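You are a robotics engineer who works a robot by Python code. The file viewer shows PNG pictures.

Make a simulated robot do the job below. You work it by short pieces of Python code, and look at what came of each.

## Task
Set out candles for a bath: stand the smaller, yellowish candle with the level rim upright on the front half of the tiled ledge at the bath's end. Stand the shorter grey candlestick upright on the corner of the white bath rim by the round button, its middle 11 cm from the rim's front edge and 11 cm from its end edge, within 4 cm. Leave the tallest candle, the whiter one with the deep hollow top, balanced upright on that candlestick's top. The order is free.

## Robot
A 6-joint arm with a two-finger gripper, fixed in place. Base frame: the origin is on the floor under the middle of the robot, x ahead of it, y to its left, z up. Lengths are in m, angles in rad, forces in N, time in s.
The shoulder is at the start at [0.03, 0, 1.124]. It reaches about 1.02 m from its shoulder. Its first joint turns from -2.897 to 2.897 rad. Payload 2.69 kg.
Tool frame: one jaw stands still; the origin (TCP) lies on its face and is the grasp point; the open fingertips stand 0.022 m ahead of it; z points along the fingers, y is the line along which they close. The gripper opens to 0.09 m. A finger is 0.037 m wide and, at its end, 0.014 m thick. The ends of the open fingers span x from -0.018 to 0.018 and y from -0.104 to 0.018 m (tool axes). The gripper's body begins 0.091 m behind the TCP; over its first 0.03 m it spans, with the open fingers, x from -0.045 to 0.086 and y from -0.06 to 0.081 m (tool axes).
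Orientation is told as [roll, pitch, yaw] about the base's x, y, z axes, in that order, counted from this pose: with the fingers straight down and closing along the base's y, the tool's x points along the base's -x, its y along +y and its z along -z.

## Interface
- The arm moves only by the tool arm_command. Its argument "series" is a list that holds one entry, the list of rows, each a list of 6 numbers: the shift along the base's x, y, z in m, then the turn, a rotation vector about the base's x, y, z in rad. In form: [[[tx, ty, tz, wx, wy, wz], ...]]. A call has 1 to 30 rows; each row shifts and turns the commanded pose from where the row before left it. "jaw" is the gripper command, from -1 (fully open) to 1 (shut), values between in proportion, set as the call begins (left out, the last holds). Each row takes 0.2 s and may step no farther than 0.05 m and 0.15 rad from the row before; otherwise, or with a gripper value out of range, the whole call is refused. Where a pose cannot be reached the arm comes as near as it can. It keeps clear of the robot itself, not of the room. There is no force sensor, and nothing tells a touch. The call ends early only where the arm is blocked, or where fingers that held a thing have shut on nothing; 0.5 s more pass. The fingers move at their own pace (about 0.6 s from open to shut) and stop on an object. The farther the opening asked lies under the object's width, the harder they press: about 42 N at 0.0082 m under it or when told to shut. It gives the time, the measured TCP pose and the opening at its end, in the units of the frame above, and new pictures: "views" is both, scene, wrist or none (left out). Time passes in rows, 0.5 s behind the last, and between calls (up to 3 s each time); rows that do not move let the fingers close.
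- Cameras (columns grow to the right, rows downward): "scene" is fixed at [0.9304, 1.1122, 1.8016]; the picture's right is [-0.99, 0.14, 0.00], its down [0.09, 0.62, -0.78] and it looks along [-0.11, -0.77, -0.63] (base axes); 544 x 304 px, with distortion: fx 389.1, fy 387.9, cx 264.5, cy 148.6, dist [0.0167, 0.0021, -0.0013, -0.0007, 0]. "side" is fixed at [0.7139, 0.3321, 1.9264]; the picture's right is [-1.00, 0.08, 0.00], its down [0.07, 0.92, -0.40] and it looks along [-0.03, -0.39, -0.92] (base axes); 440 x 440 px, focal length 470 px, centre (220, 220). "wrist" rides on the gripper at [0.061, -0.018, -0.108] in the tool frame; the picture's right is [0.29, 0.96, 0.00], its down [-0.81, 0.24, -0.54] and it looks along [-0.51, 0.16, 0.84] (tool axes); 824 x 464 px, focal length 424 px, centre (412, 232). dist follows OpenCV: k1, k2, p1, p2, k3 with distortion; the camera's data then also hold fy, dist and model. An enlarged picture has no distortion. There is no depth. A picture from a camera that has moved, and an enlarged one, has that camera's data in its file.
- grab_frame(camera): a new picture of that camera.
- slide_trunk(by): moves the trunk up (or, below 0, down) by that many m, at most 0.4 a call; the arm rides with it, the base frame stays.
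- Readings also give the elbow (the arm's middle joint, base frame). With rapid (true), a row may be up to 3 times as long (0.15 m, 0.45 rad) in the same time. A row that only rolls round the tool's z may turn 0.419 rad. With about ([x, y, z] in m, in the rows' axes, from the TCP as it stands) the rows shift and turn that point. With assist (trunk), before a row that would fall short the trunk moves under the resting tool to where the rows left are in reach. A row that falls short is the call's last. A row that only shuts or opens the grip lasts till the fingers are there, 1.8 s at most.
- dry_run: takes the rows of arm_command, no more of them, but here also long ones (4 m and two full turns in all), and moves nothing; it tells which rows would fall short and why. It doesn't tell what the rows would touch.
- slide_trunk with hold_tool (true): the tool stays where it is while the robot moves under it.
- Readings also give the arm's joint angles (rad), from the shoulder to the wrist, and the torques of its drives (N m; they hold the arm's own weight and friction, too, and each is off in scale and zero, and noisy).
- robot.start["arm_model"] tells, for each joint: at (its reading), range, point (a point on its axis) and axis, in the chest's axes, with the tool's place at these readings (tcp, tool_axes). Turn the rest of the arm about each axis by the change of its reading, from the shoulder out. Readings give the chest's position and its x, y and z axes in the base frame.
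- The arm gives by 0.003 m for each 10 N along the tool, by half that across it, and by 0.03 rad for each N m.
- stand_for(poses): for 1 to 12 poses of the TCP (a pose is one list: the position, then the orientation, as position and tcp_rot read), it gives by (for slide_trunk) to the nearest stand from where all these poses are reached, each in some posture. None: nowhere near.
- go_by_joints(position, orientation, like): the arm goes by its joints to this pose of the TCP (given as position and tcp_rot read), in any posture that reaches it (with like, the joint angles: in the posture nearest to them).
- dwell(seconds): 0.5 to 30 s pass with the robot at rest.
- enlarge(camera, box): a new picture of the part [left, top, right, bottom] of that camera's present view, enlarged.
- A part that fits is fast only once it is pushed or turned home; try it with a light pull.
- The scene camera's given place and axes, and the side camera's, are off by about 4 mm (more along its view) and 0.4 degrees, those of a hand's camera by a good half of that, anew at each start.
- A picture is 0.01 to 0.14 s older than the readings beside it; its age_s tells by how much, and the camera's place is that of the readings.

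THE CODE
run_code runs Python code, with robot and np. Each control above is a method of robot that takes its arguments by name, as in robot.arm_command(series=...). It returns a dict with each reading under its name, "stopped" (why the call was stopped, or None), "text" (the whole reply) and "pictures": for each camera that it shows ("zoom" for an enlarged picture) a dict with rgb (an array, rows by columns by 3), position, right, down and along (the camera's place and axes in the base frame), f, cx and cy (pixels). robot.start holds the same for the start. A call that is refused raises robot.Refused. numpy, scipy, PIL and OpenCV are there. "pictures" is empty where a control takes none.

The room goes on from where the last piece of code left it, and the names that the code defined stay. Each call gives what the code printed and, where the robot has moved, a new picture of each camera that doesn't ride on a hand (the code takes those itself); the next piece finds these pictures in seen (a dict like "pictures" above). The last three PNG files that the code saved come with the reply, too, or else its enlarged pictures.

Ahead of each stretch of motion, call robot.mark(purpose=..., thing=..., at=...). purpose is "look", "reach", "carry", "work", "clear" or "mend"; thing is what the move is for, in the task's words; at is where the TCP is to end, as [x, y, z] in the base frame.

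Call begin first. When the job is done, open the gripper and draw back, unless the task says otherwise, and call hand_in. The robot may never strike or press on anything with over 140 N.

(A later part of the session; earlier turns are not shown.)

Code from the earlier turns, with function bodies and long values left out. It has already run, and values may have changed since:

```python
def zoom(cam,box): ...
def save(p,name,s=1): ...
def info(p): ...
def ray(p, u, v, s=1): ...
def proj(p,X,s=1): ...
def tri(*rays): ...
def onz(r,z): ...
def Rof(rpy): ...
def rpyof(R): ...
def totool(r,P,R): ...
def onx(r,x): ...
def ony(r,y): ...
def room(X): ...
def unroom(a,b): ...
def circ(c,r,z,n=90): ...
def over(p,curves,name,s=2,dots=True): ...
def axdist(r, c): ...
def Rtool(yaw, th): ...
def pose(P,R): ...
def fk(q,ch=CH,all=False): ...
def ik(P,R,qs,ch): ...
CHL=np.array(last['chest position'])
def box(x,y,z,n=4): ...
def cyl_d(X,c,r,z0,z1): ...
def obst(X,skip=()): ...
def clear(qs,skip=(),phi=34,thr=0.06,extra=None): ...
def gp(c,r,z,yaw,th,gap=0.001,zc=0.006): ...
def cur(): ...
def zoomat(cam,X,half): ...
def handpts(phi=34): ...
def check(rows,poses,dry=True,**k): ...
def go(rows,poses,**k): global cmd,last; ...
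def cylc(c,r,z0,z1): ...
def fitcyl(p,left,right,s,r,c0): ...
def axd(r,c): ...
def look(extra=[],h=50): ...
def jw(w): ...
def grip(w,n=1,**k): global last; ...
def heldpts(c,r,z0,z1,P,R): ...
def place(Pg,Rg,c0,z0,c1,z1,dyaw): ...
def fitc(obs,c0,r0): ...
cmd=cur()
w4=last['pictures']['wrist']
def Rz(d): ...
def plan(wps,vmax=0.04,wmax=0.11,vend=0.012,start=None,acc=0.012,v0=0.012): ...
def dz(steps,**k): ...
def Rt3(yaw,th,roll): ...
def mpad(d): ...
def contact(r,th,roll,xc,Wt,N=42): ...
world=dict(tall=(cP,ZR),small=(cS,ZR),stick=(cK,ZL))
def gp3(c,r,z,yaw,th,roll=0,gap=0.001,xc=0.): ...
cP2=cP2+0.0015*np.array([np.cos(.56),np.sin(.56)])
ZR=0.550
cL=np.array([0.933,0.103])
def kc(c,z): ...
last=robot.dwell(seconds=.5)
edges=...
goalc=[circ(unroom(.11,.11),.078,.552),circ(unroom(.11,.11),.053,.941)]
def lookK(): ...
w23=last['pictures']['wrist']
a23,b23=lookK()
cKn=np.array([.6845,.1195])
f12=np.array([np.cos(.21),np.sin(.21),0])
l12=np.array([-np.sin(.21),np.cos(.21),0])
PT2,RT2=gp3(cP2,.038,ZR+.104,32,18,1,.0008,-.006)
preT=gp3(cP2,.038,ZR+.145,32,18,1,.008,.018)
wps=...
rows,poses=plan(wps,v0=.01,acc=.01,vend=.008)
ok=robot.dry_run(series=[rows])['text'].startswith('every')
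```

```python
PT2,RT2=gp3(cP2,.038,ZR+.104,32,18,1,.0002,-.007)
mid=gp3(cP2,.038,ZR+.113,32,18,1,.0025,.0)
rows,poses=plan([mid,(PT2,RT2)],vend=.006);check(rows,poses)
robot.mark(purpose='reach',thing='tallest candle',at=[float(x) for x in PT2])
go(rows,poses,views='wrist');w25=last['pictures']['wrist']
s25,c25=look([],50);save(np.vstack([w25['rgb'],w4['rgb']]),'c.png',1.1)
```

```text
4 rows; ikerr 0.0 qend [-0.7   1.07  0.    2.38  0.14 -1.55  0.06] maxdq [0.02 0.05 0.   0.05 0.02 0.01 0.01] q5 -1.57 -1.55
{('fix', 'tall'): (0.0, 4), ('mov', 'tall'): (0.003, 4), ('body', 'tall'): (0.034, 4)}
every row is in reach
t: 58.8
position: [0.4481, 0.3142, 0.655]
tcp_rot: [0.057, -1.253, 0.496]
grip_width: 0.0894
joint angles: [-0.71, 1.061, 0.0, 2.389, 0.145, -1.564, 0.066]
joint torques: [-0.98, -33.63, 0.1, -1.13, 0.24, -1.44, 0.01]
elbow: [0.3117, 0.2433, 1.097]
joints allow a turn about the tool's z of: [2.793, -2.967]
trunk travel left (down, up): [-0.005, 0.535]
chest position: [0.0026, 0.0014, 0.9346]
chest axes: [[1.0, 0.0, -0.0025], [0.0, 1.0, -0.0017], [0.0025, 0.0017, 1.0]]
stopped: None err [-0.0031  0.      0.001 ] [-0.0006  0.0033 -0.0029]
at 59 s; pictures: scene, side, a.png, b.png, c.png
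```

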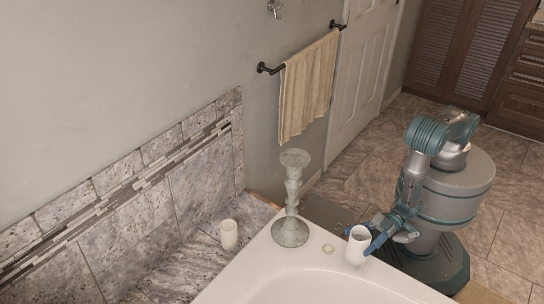

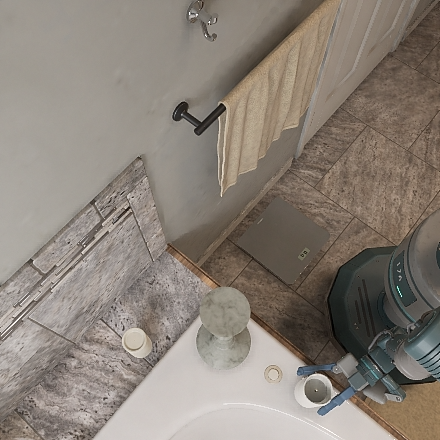

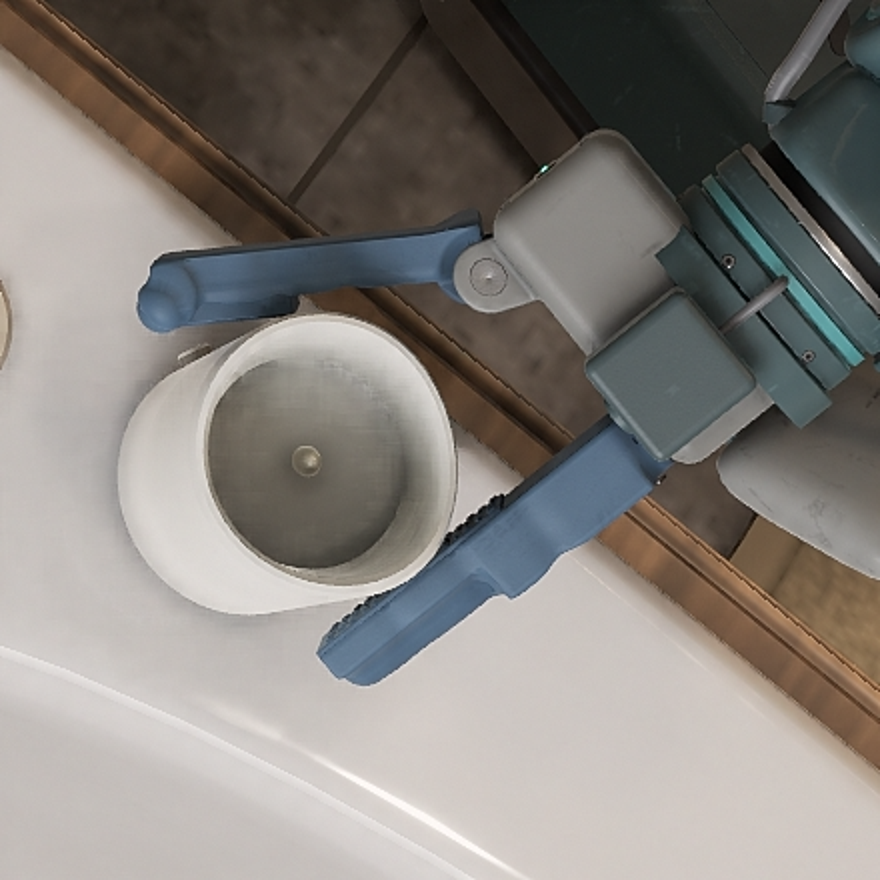

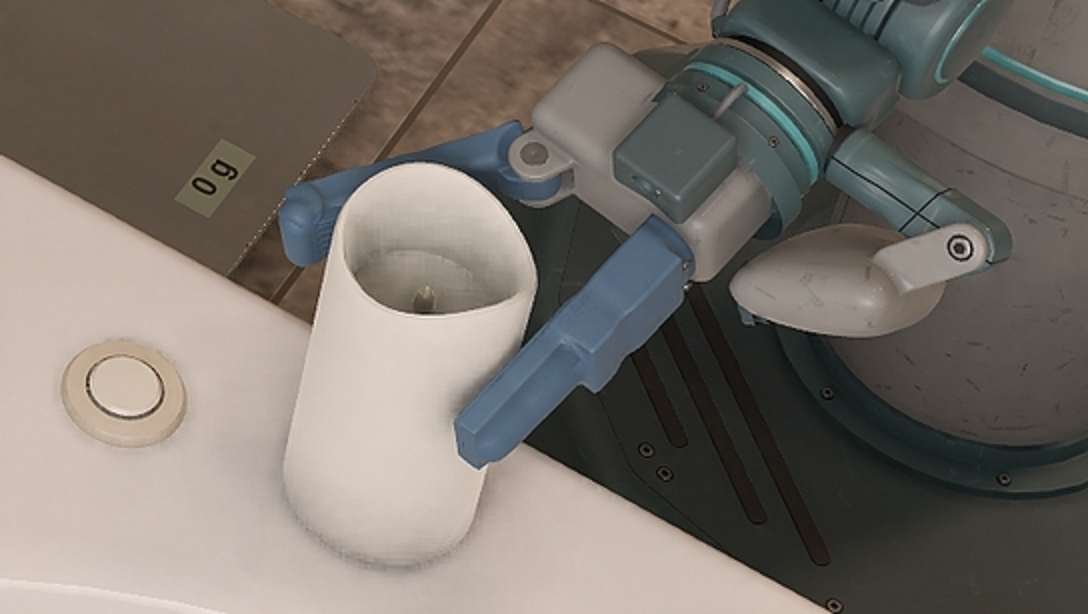

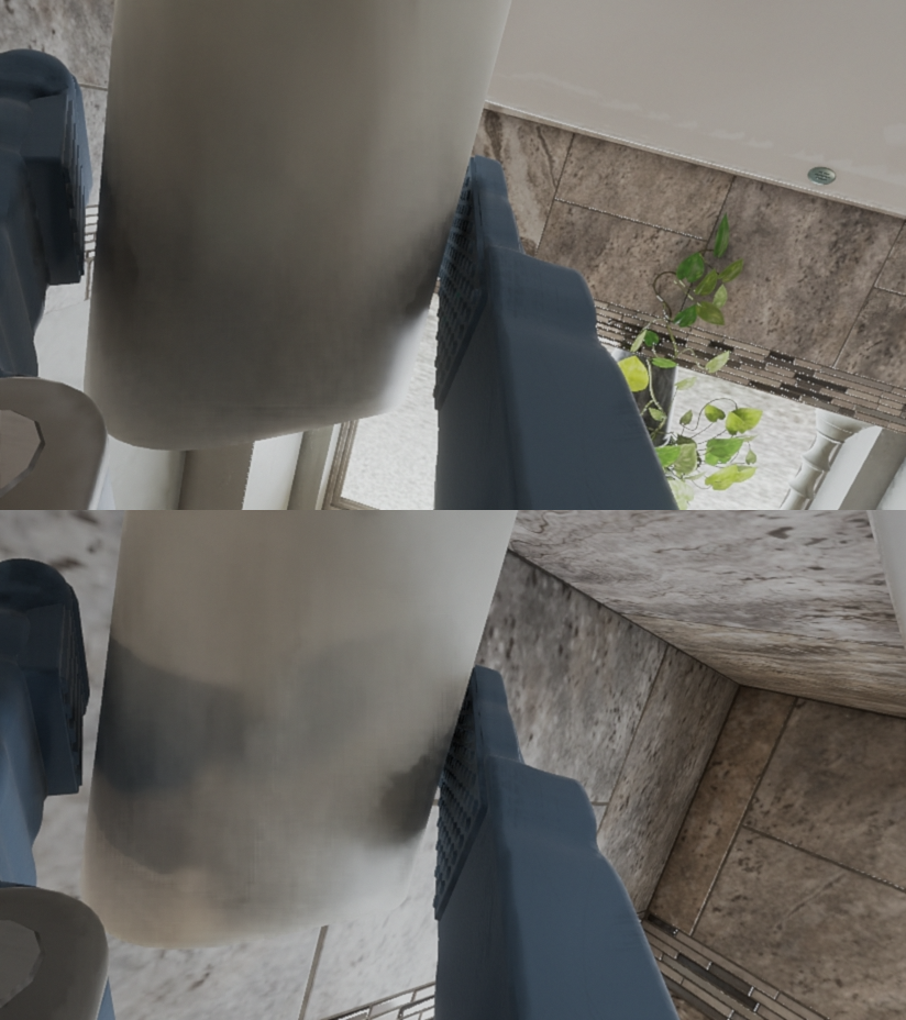

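```python
d=np.array([.0008,-.0013,0])
go([[float(d[0]),float(d[1]),0,0,0,0],[0]*6,[0]*6],[(cmd[0]+d,cmd[1])],jaw=jw(.066),views='wrist');w26=last['pictures']['wrist']
PT2=cmd[0];PgT,RgT=cur()
ZK=ZR+.396
PF,RF=place(PT2,RT2,cP2,ZR,cKn,ZK,-20)
if .076<last['grip_width']<.086:
    robot.mark(purpose='carry',thing='tallest candle',at=[float(x) for x in PF])
    dz([.004,.004,.004],views='wrist');w27=last['pictures']['wrist']
    s27,c27=look([],50);save(np.vstack([w25['rgb']//2+w26['rgb']//2,w26['rgb']//2+w27['rgb']//2]),'c.png',1.2)
```

```text
t: 59.5
position: [0.4493, 0.3136, 0.6548]
tcp_rot: [0.065, -1.255, 0.489]
grip_width: 0.0816
joint angles: [-0.703, 1.061, 0.0, 2.389, 0.138, -1.562, 0.065]
joint torques: [-0.15, -32.29, 0.04, -1.31, 0.27, -1.56, -0.07]
elbow: [0.3171, 0.2403, 1.0983]
joints allow a turn about the tool's z of: [2.793, -2.967]
trunk travel left (down, up): [-0.005, 0.535]
chest position: [0.0025, 0.0014, 0.9346]
chest axes: [[1.0, 0.0, -0.0024], [0.0, 1.0, -0.0017], [0.0024, 0.0017, 1.0]]
stopped: None err [-0.0027  0.0007  0.0008] [ 0.0025  0.0027 -0.0023]
t: 60.6
position: [0.4514, 0.3127, 0.6664]
tcp_rot: [0.069, -1.251, 0.485]
grip_width: 0.0816
joint angles: [-0.702, 1.025, 0.0, 2.407, 0.136, -1.543, 0.065]
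joint torques: [-1.01, -35.18, 0.16, -1.72, 0.35, -2.52, -0.16]
elbow: [0.3104, 0.2374, 1.1118]
joints allow a turn about the tool's z of: [2.793, -2.967]
trunk travel left (down, up): [-0.005, 0.535]
chest position: [0.0028, 0.0015, 0.9346]
chest axes: [[1.0, 0.0, -0.0027], [0.0, 1.0, -0.0018], [0.0027, 0.0018, 1.0]]
stopped: None err [-0.0006 -0.0002  0.0004] [ 0.0018  0.0068 -0.0025]
at 61 s; pictures: scene, side, a.png, b.png, c.png
```

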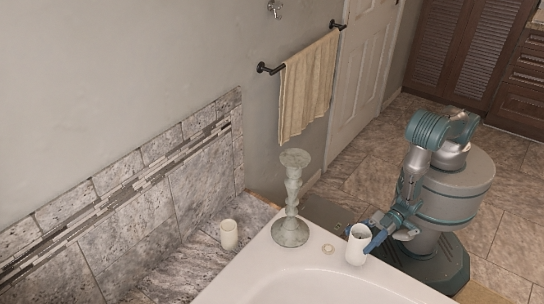

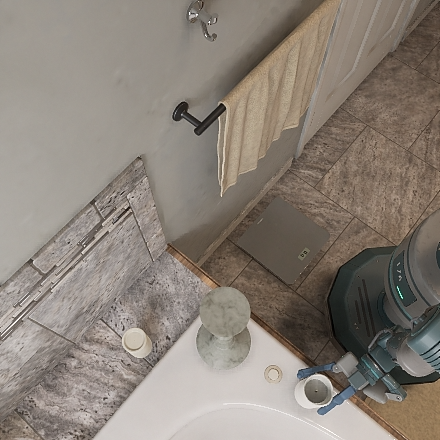

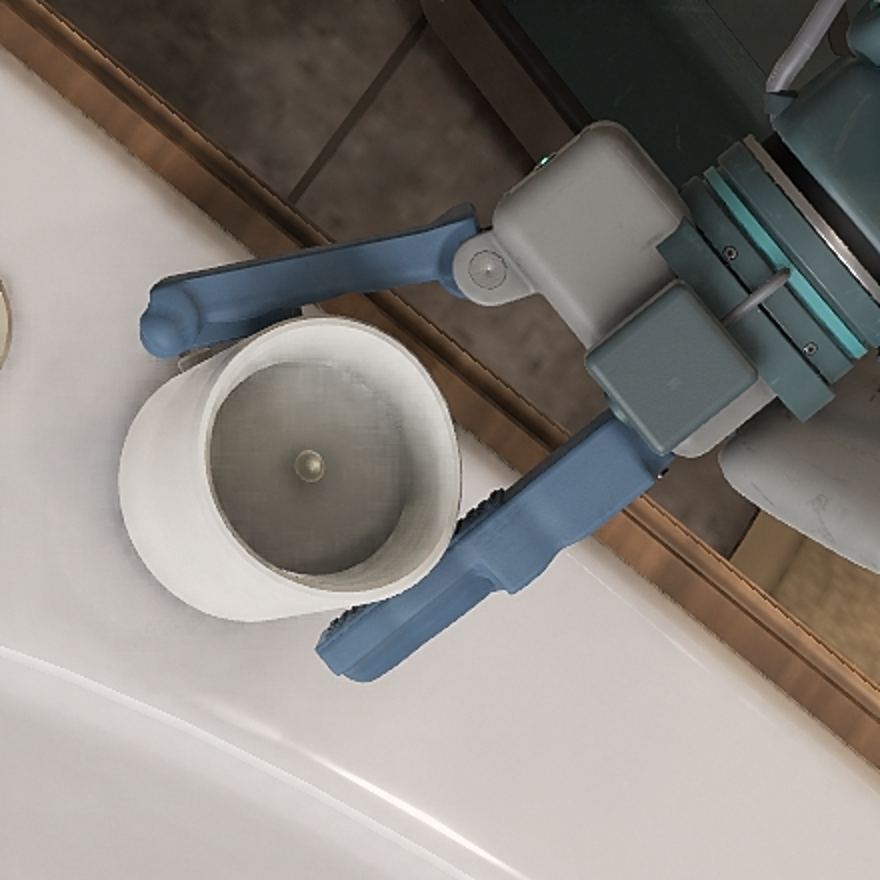

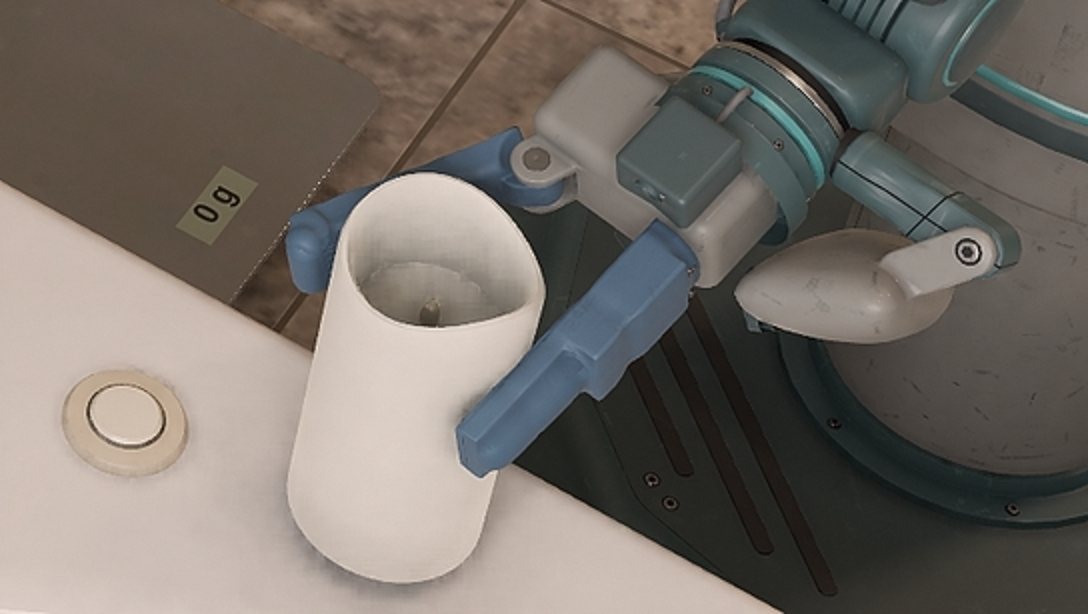

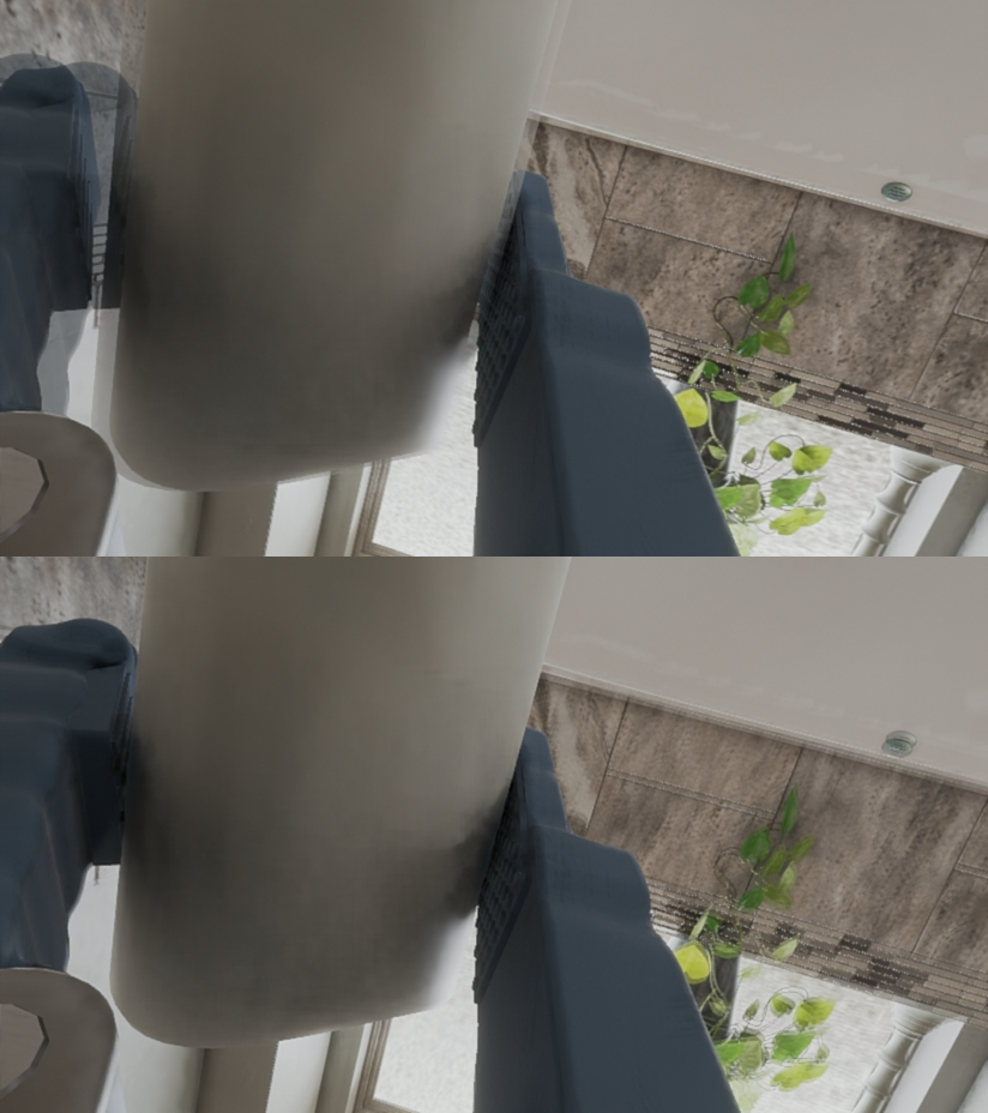

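```python
f32=np.array([np.cos(.5585),np.sin(.5585)]);l32=np.array([-f32[1],f32[0]])
cH=PT2[:2]-l32*.0378-f32*.005;print(cH,cP2)
PF,RF=place(PT2,RT2,cH,ZR,cKn-[0,.001],ZK,-19);print(PF)
hT=heldpts(cH,.038,ZR,ZR+.155,PT2,RT2)
wps=[(np.array([.475,.305,.75]),Rz(-2)@RT2),(np.array([.545,.275,.93]),Rz(-6)@RT2),(np.array([.595,.235,1.062]),Rz(-11)@RT2),(PF+[-.025,.022,.034],Rz(2)@RF),(PF+[0,0,.011],RF)]
rows,poses=plan(wps,vmax=.032,acc=.004,vend=.005,v0=.005);check(rows,poses,skip=('tall',),extra=hT,phi=28)
print([round(float(obst(hT@R.T+P)['stick'].min()),3) for P,R in poses])
if robot.dry_run(series=[rows])['text'].startswith('every'):
    robot.mark(purpose='carry',thing='tallest candle',at=[float(x) for x in PF])
    go(rows,poses,views='wrist');w28=last['pictures']['wrist']
    s28,c28=look([],65);save(w28['rgb']//2+w27['rgb']//2,'c.png',1.2)
```

```text
[0.4678 0.2782] [0.4655 0.2781]
[0.6809 0.1565 1.05  ]
26 rows; ikerr 0.0 qend [-0.24  0.2   0.    2.01  0.04 -0.32 -0.02] maxdq [0.03 0.09 0.   0.05 0.01 0.09 0.01] q5 -1.54 -0.28
{('mov', 'stick'): (0.053, 14), ('held', 'stick'): (0.009, 26), ('held', 'rim'): (0.012, 0)}
every row is in reach
[0.154, 0.152, 0.15, 0.148, 0.146, 0.146, 0.149, 0.156, 0.157, 0.136, 0.116, 0.101, 0.091, 0.08, 0.068, 0.064, 0.047, 0.03, 0.019, 0.024, 0.029, 0.032, 0.031, 0.025, 0.018, 0.013, 0.009]
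t: 66.2
position: [0.6806, 0.1583, 1.0606]
tcp_rot: [0.054, -1.251, 0.171]
grip_width: 0.0816
joint angles: [-0.244, 0.187, 0.0, 2.014, 0.049, -0.314, -0.024]
joint torques: [-0.6, -29.82, 0.14, -11.44, -0.14, -2.52, -0.25]
elbow: [0.1386, 0.0248, 1.3255]
joints allow a turn about the tool's z of: [2.967, -2.967]
trunk travel left (down, up): [-0.005, 0.535]
chest position: [0.0034, 0.0004, 0.9354]
chest axes: [[1.0, 0.0, -0.0029], [0.0, 1.0, -0.0005], [0.0029, 0.0005, 1.0]]
stopped: None err [-0.0003  0.0018 -0.0004] [-0.0008  0.0051  0.0009]
at 66 s; pictures: scene, side, a.png, b.png, c.png
```

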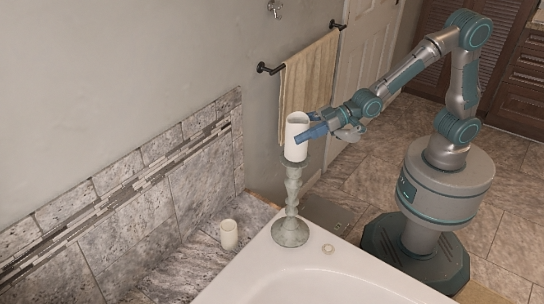

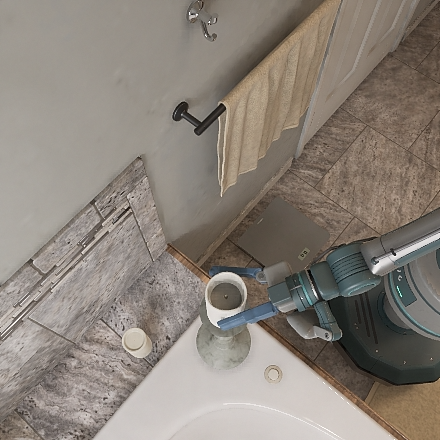

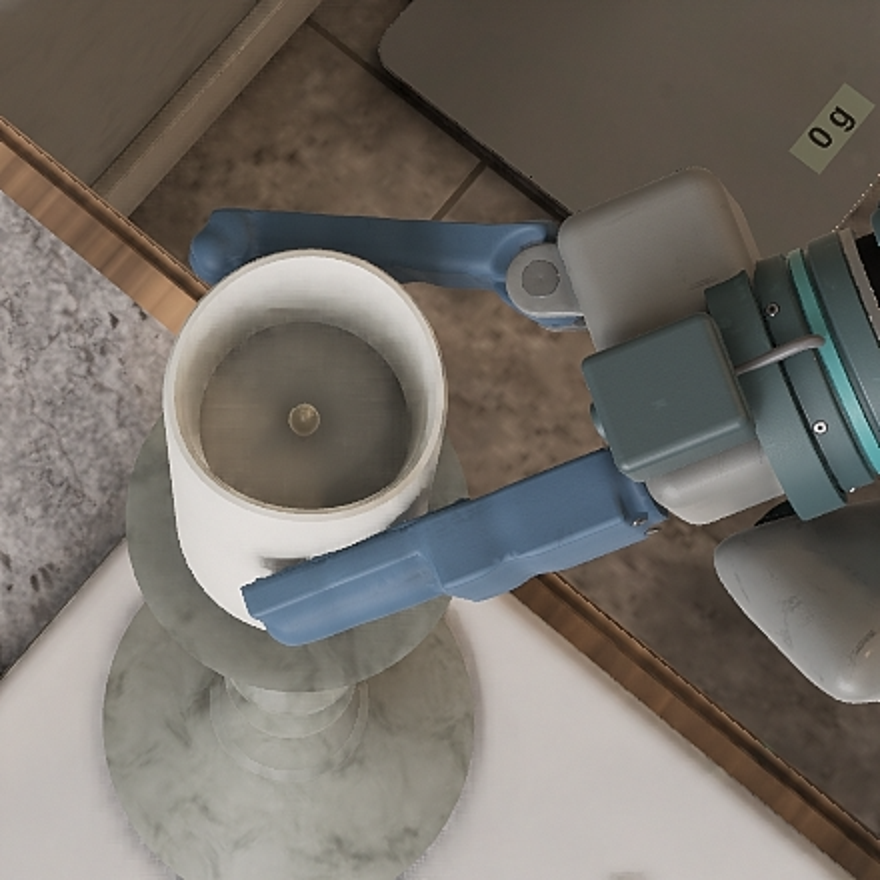

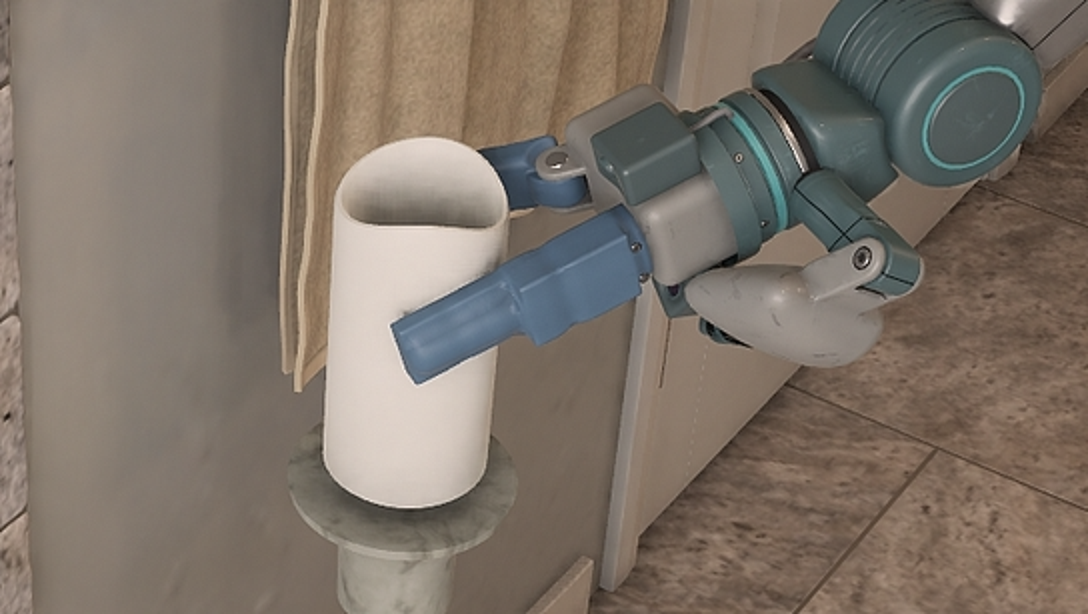

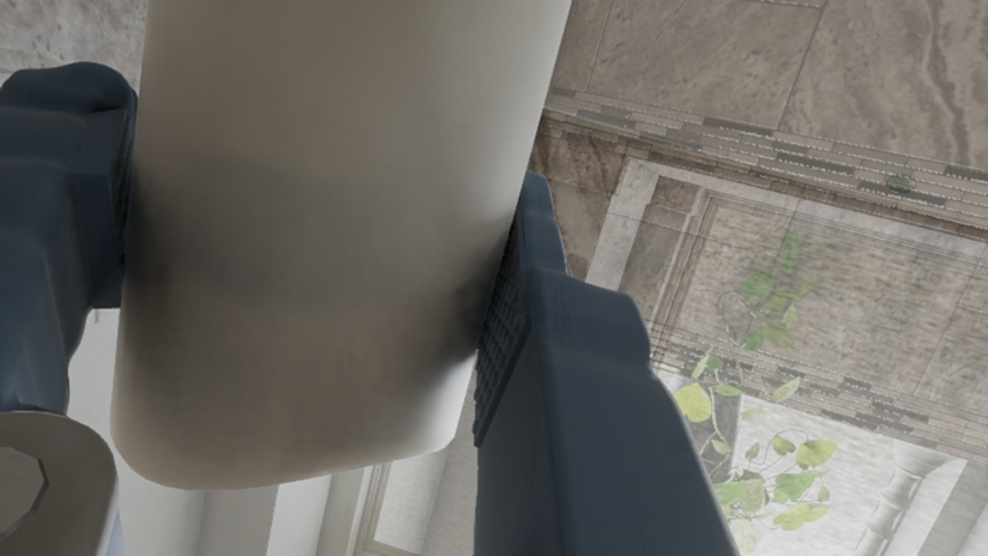

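```python
dz([-.005,-.004,-.002,-.001])
for i in range(3):
    if last['joint torques'][5]>-1.85: break
    dz([-.0012])
s29,c29=look([],65)
```

```text
t: 67.3
position: [0.679, 0.1574, 1.0502]
tcp_rot: [0.052, -1.251, 0.174]
grip_width: 0.0816
joint angles: [-0.243, 0.201, 0.0, 2.032, 0.044, -0.347, -0.019]
joint torques: [-0.1, -27.49, 0.17, -11.38, -0.33, -2.19, -0.2]
elbow: [0.1468, 0.029, 1.3258]
joints allow a turn about the tool's z of: [2.967, -2.967]
trunk travel left (down, up): [-0.005, 0.535]
chest position: [0.0032, 0.0004, 0.9354]
chest axes: [[1.0, 0.0, -0.0027], [0.0, 1.0, -0.0005], [0.0027, 0.0005, 1.0]]
stopped: None err [-0.0019  0.0009  0.0012] [-0.0014  0.005   0.002 ]
t: 67.7
position: [0.6791, 0.1574, 1.0502]
tcp_rot: [0.052, -1.251, 0.174]
grip_width: 0.0816
joint angles: [-0.243, 0.202, 0.0, 2.03, 0.042, -0.346, -0.017]
joint torques: [0.17, -25.81, 0.2, -10.22, -0.32, -1.93, -0.19]
elbow: [0.1463, 0.0272, 1.327]
joints allow a turn about the tool's z of: [2.967, -2.967]
trunk travel left (down, up): [-0.005, 0.535]
chest position: [0.0031, 0.0004, 0.9354]
chest axes: [[1.0, 0.0, -0.0025], [0.0, 1.0, -0.0005], [0.0025, 0.0005, 1.0]]
stopped: None err [-0.0018  0.0009  0.0024] [-0.0014  0.005   0.002 ]
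t: 68.0
position: [0.679, 0.1573, 1.0502]
tcp_rot: [0.054, -1.252, 0.171]
grip_width: 0.0816
joint angles: [-0.243, 0.202, 0.0, 2.03, 0.04, -0.347, -0.016]
joint torques: [0.06, -23.24, 0.22, -9.09, -0.32, -1.27, -0.2]
elbow: [0.1463, 0.0272, 1.327]
joints allow a turn about the tool's z of: [2.967, -2.967]
trunk travel left (down, up): [-0.005, 0.535]
chest position: [0.0029, 0.0004, 0.9355]
chest axes: [[1.0, 0.0, -0.0023], [0.0, 1.0, -0.0005], [0.0023, 0.0005, 1.0]]
stopped: None err [-0.0019  0.0008  0.0036] [-0.0006  0.0041  0.0009]
at 68 s; pictures: scene, side, a.png, b.png
```

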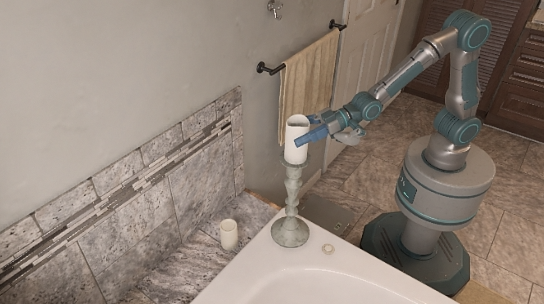

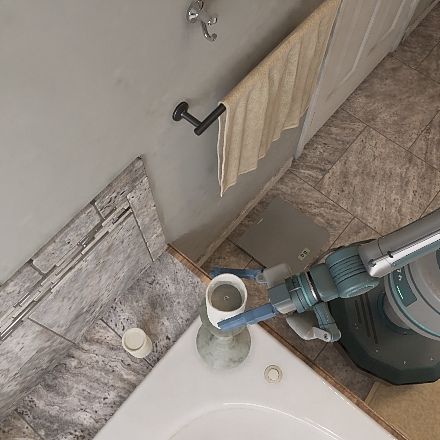

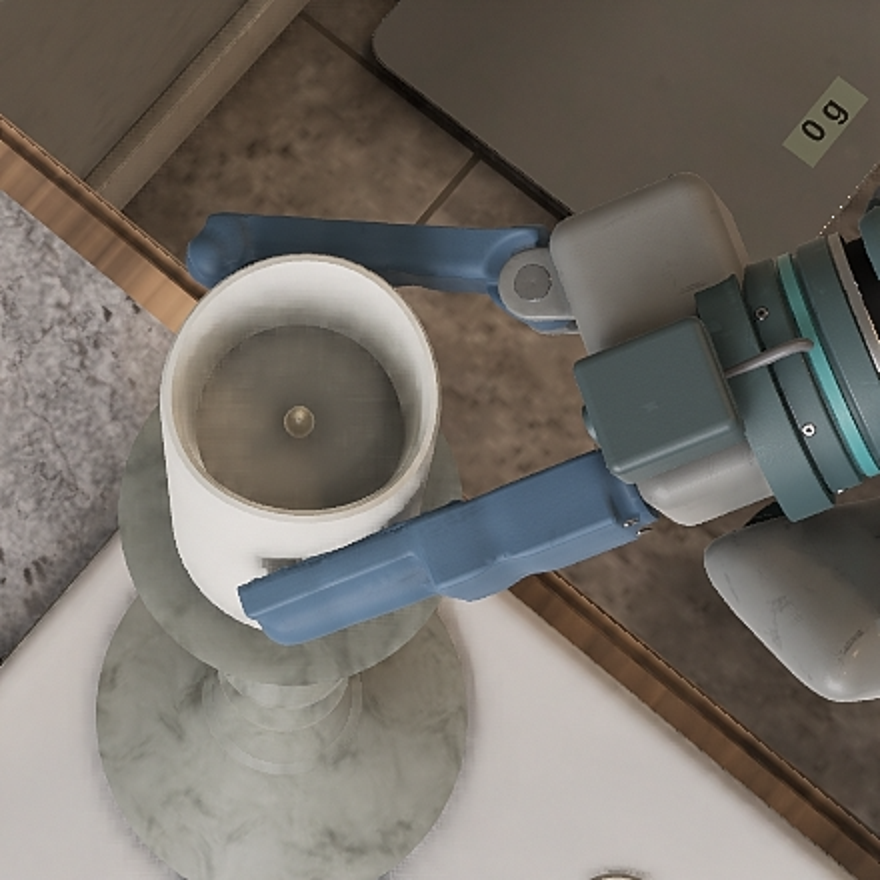

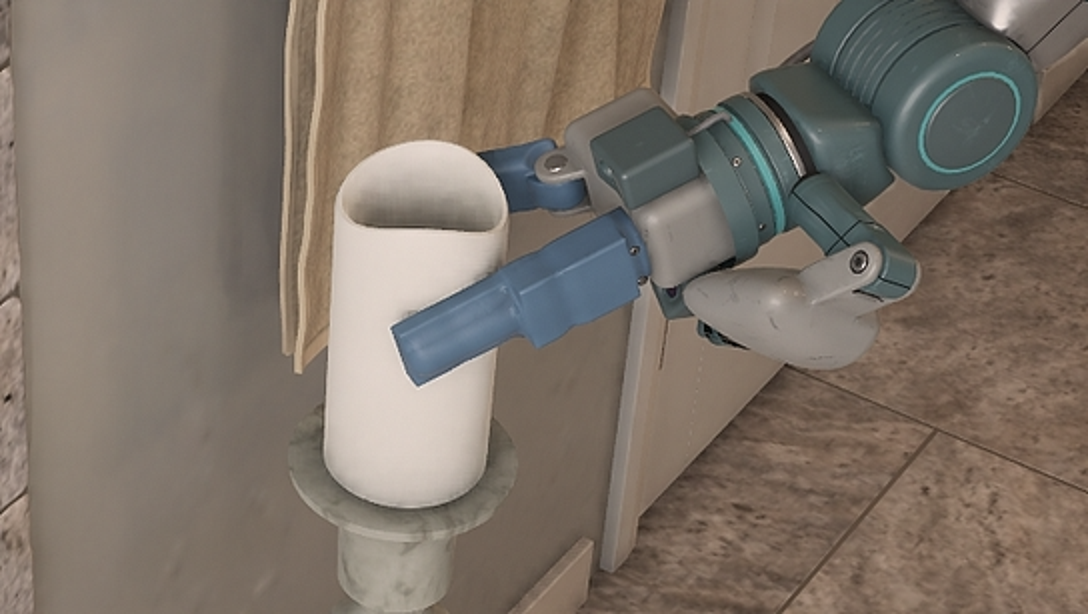

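```python
f13=np.array([np.cos(.227),np.sin(.227),0]);l13=np.array([-f13[1],f13[0],0])
PE=cmd[0]-f13*.13+l13*.015+[0,0,.04]
robot.mark(purpose='clear',thing='tallest candle',at=[float(x) for x in PE])
dz([.001],jaw=-1,views='wrist');w30=last['pictures']['wrist']
s30,c30=look([],65);save(w30,'c.png',1.2)
world['tall']=(cKn,ZK)
rows,poses=plan([(cmd[0]-f13*.012+l13*.003+[0,0,.003],cmd[1]),(cmd[0]-f13*.05+l13*.009+[0,0,.015],cmd[1]),(PE,Rt3(13,13,1))],v0=.006,acc=.008);check(rows,poses)
```

```text
t: 68.8
position: [0.68, 0.1587, 1.0477]
tcp_rot: [0.054, -1.251, 0.171]
grip_width: 0.0899
joint angles: [-0.244, 0.204, 0.0, 2.032, 0.042, -0.349, -0.017]
joint torques: [0.14, -25.25, 0.2, -10.19, -0.13, -1.57, -0.03]
elbow: [0.1479, 0.0313, 1.3244]
joints allow a turn about the tool's z of: [2.967, -2.967]
trunk travel left (down, up): [-0.005, 0.535]
chest position: [0.0029, 0.0004, 0.9354]
chest axes: [[1.0, 0.0, -0.0024], [0.0, 1.0, -0.0005], [0.0024, 0.0005, 1.0]]
stopped: None err [-0.0009  0.0022  0.0001] [-0.0008  0.0051  0.0009]
8 rows; ikerr 0.0 qend [-0.29 -0.12  0.    2.36  0.15 -0.45 -0.1 ] maxdq [0.01 0.07 0.   0.06 0.03 0.03 0.03] q5 -0.45 -0.35
{('fix', 'tall'): (-0.001, 0), ('mov', 'tall'): (0.005, 0), ('body', 'tall'): (0.035, 0)}
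every row is in reach
at 69 s; pictures: scene, side, a.png, b.png, c.png
```

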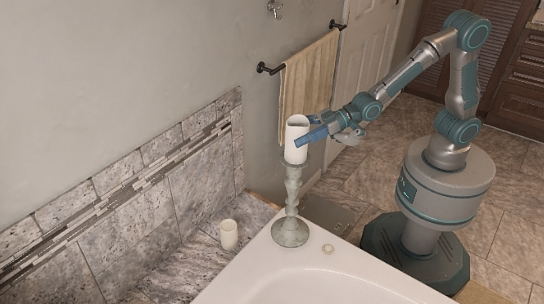

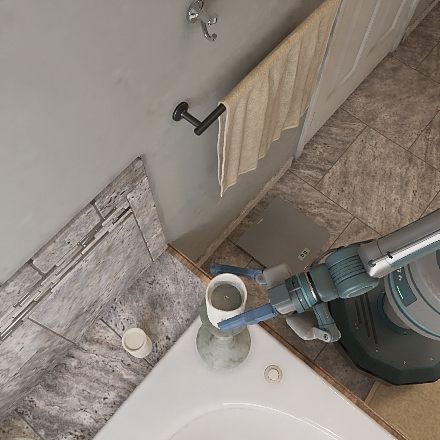

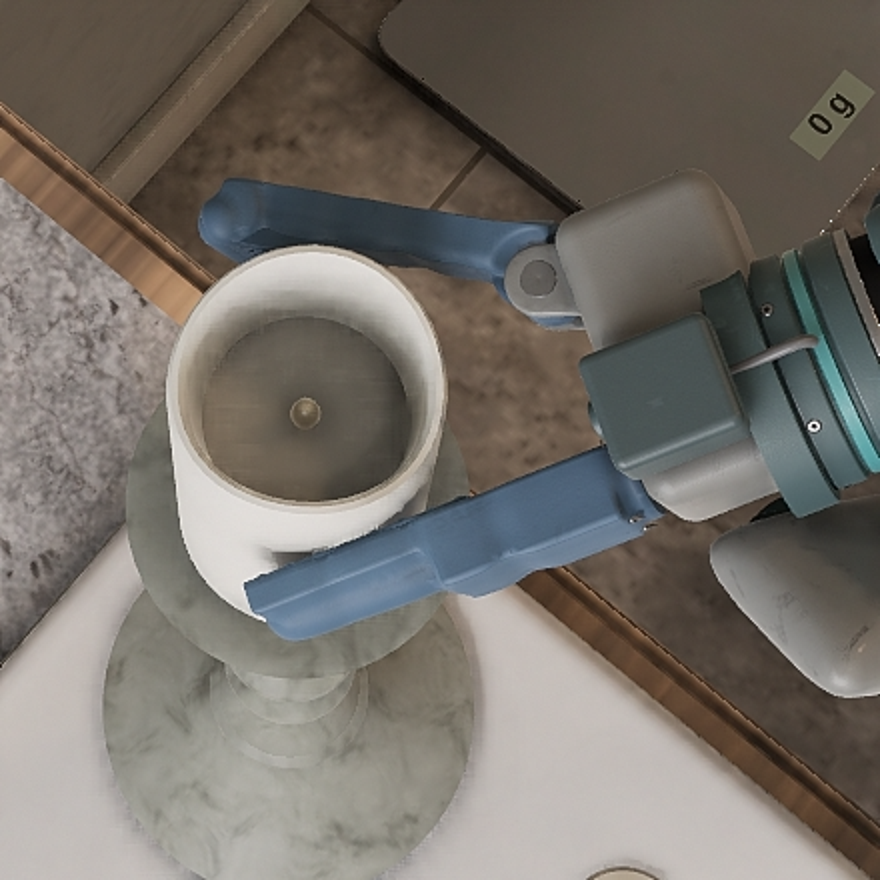

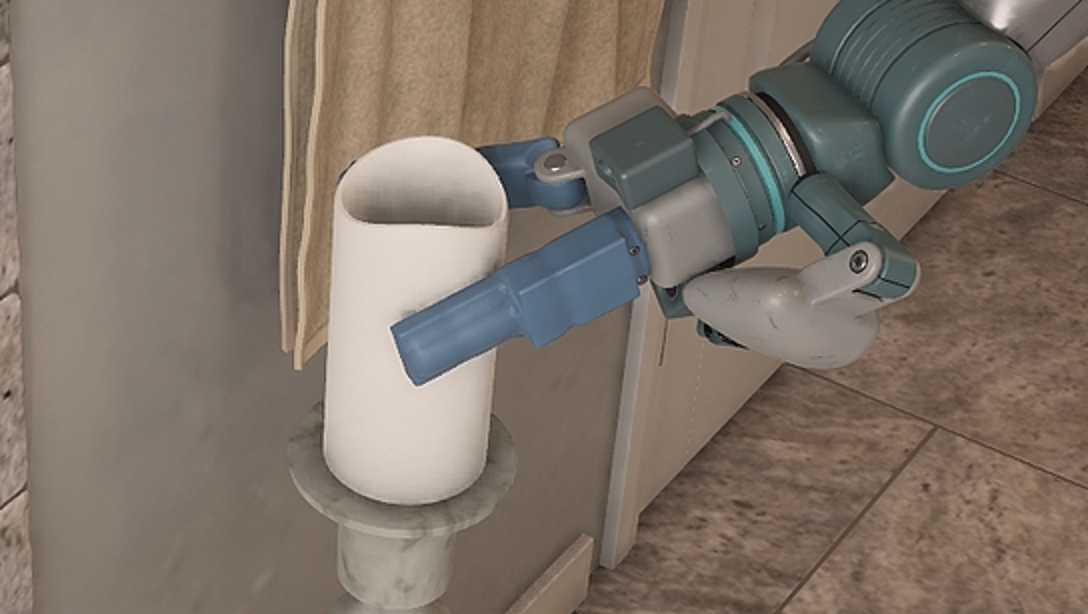

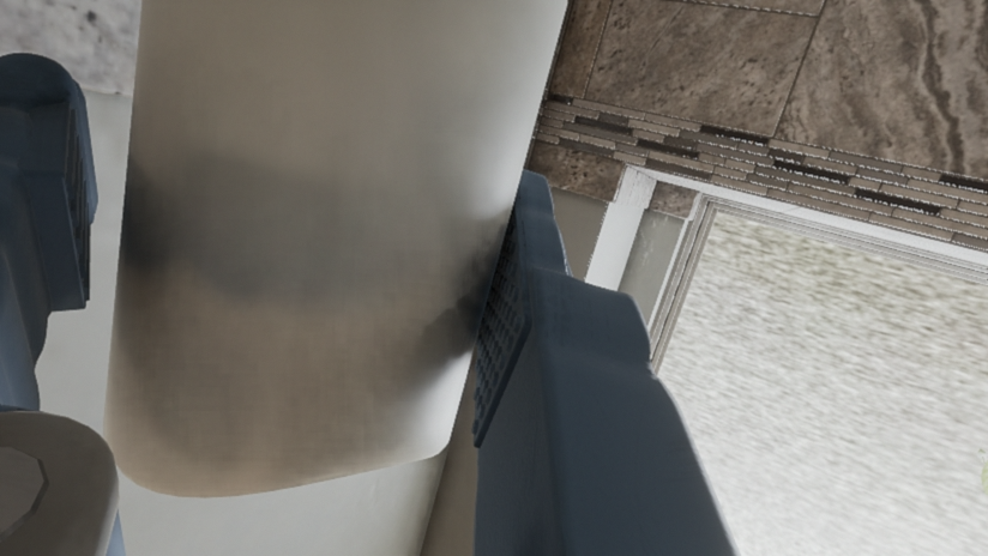

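```python
rows,poses=plan([(cmd[0]-f13*.005+l13*.003+[0,0,.001],cmd[1]),(cmd[0]-f13*.05+l13*.010+[0,0,.015],cmd[1]),(PE,Rt3(13,13,1))],v0=.006,acc=.008);check(rows,poses)
robot.mark(purpose='clear',thing='tallest candle',at=[float(x) for x in PE])
go(rows,poses,views='wrist');w31=last['pictures']['wrist']
a=zoom('side',[110,235,310,435]);b=zoom('scene',[200,100,380,275])
over(a,edges+goalc[:1],'a.png');over(b,edges+goalc[:1],'b.png',2.6);save(w31['rgb'][::-1,::-1].copy(),'c.png')
print('stick (from front edge, from end edge)',room(onz(ray(a23,398,522,2),.552)),'small',room(cL+[.004,.001]))
```

```text
8 rows; ikerr 0.0 qend [-0.29 -0.12  0.    2.36  0.15 -0.45 -0.1 ] maxdq [0.01 0.07 0.   0.06 0.03 0.03 0.03] q5 -0.45 -0.35
{('fix', 'tall'): (-0.001, 0), ('mov', 'tall'): (0.005, 0), ('body', 'tall'): (0.035, 0)}
every row is in reach
t: 70.9
position: [0.5508, 0.142, 1.0873]
tcp_rot: [0.07, -1.342, 0.157]
grip_width: 0.0899
joint angles: [-0.297, -0.122, 0.0, 2.363, 0.157, -0.45, -0.11]
joint torques: [0.09, -13.96, 0.12, -10.02, -0.23, -1.44, -0.05]
elbow: [0.0202, -0.0028, 1.3424]
joints allow a turn about the tool's z of: [3.142, -2.793]
trunk travel left (down, up): [-0.005, 0.535]
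chest position: [0.0007, 0.0007, 0.9355]
chest axes: [[1.0, 0.0, -0.0015], [0.0, 1.0, -0.0003], [0.0015, 0.0003, 1.0]]
stopped: None err [-0.      0.0002  0.0007] [-0.0014  0.001   0.0022]
stick (from front edge, from end edge) [0.1094 0.1096] small [ 0.2732 -0.0813]
at 71 s; pictures: scene, side, a.png, b.png, c.png
```

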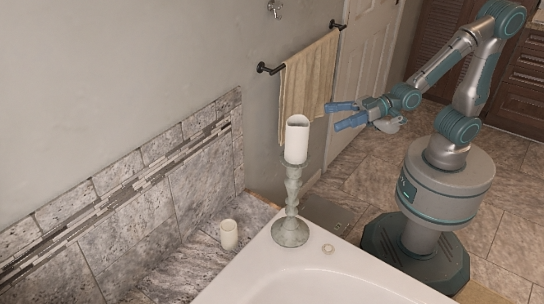

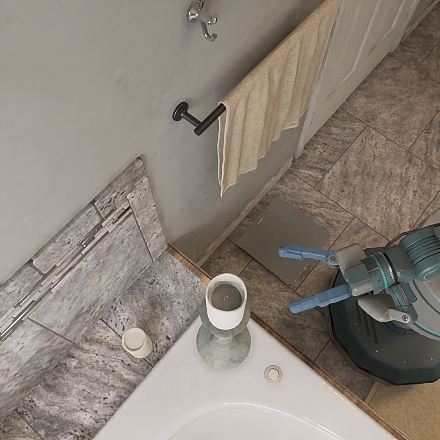

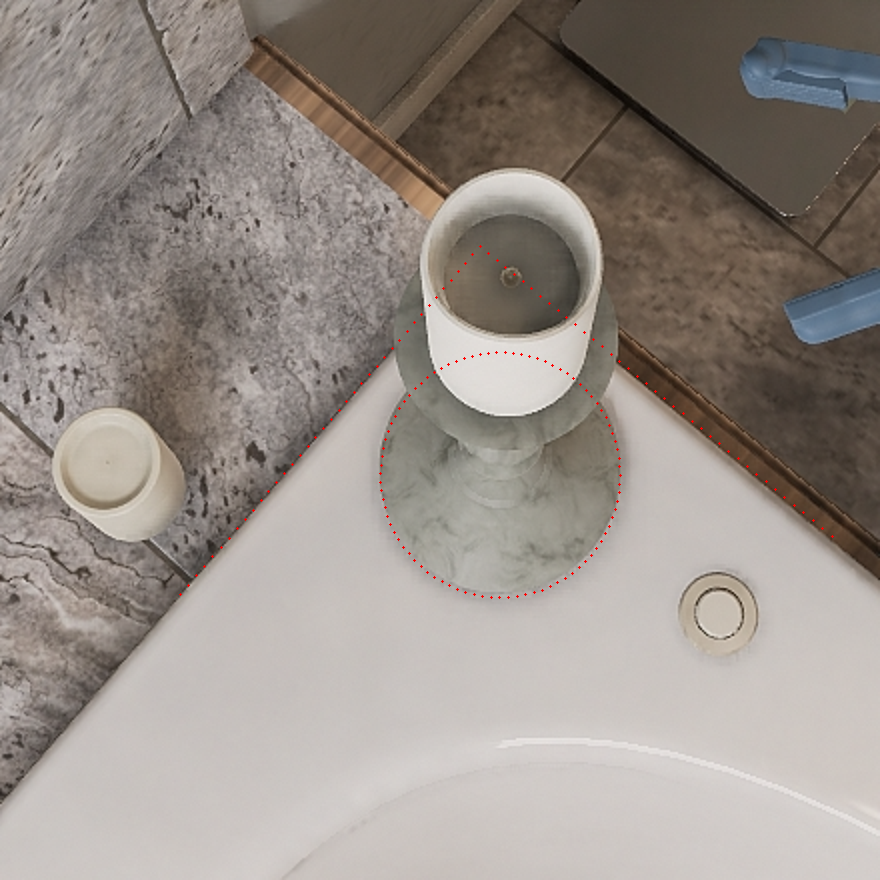

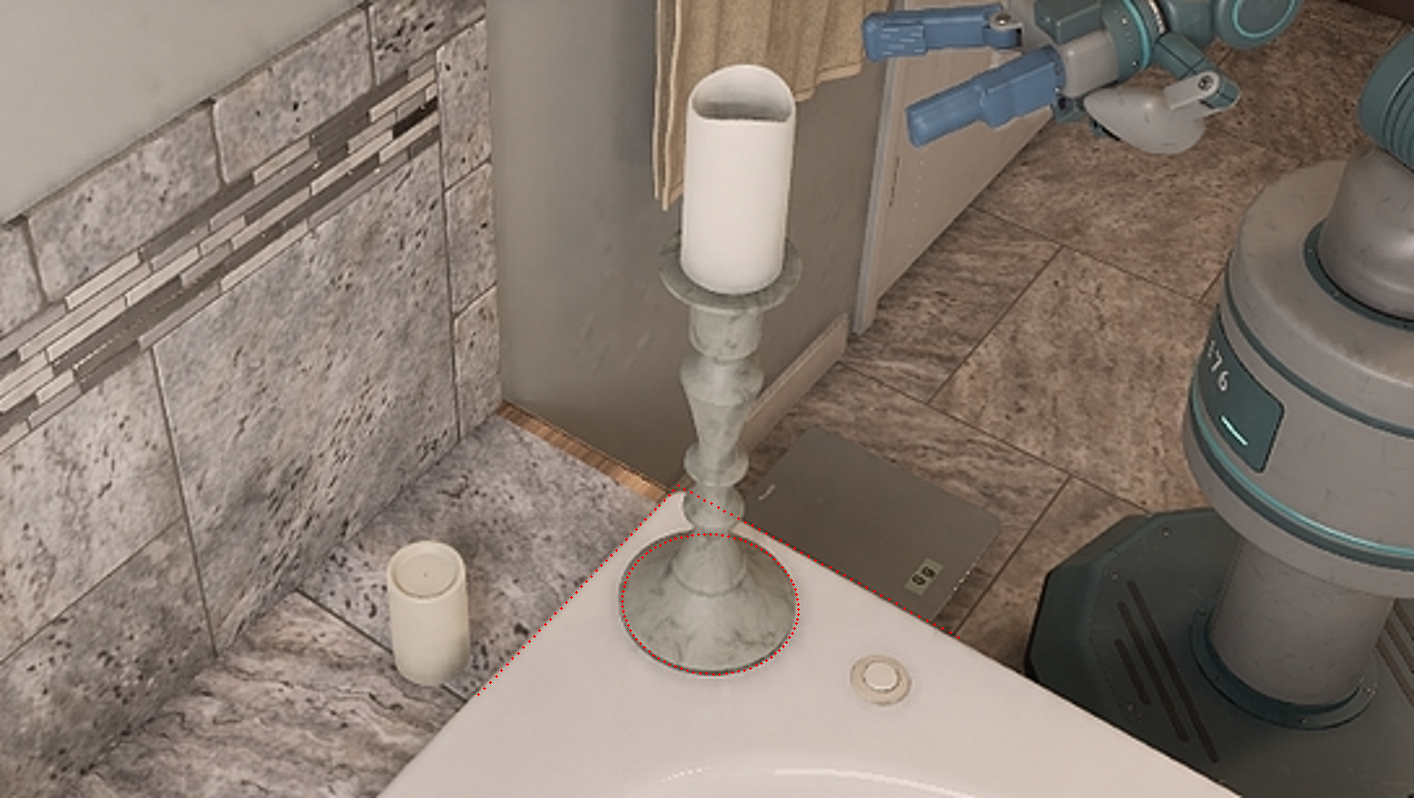

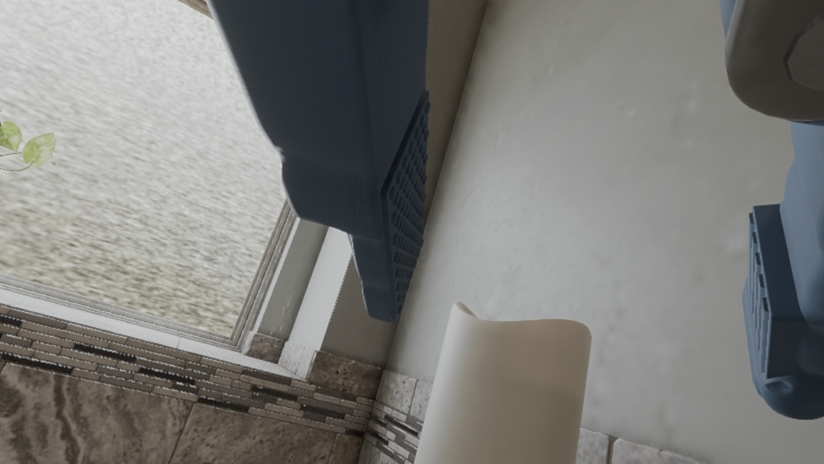

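Request:
hand_in()

```text
Handed in.
```

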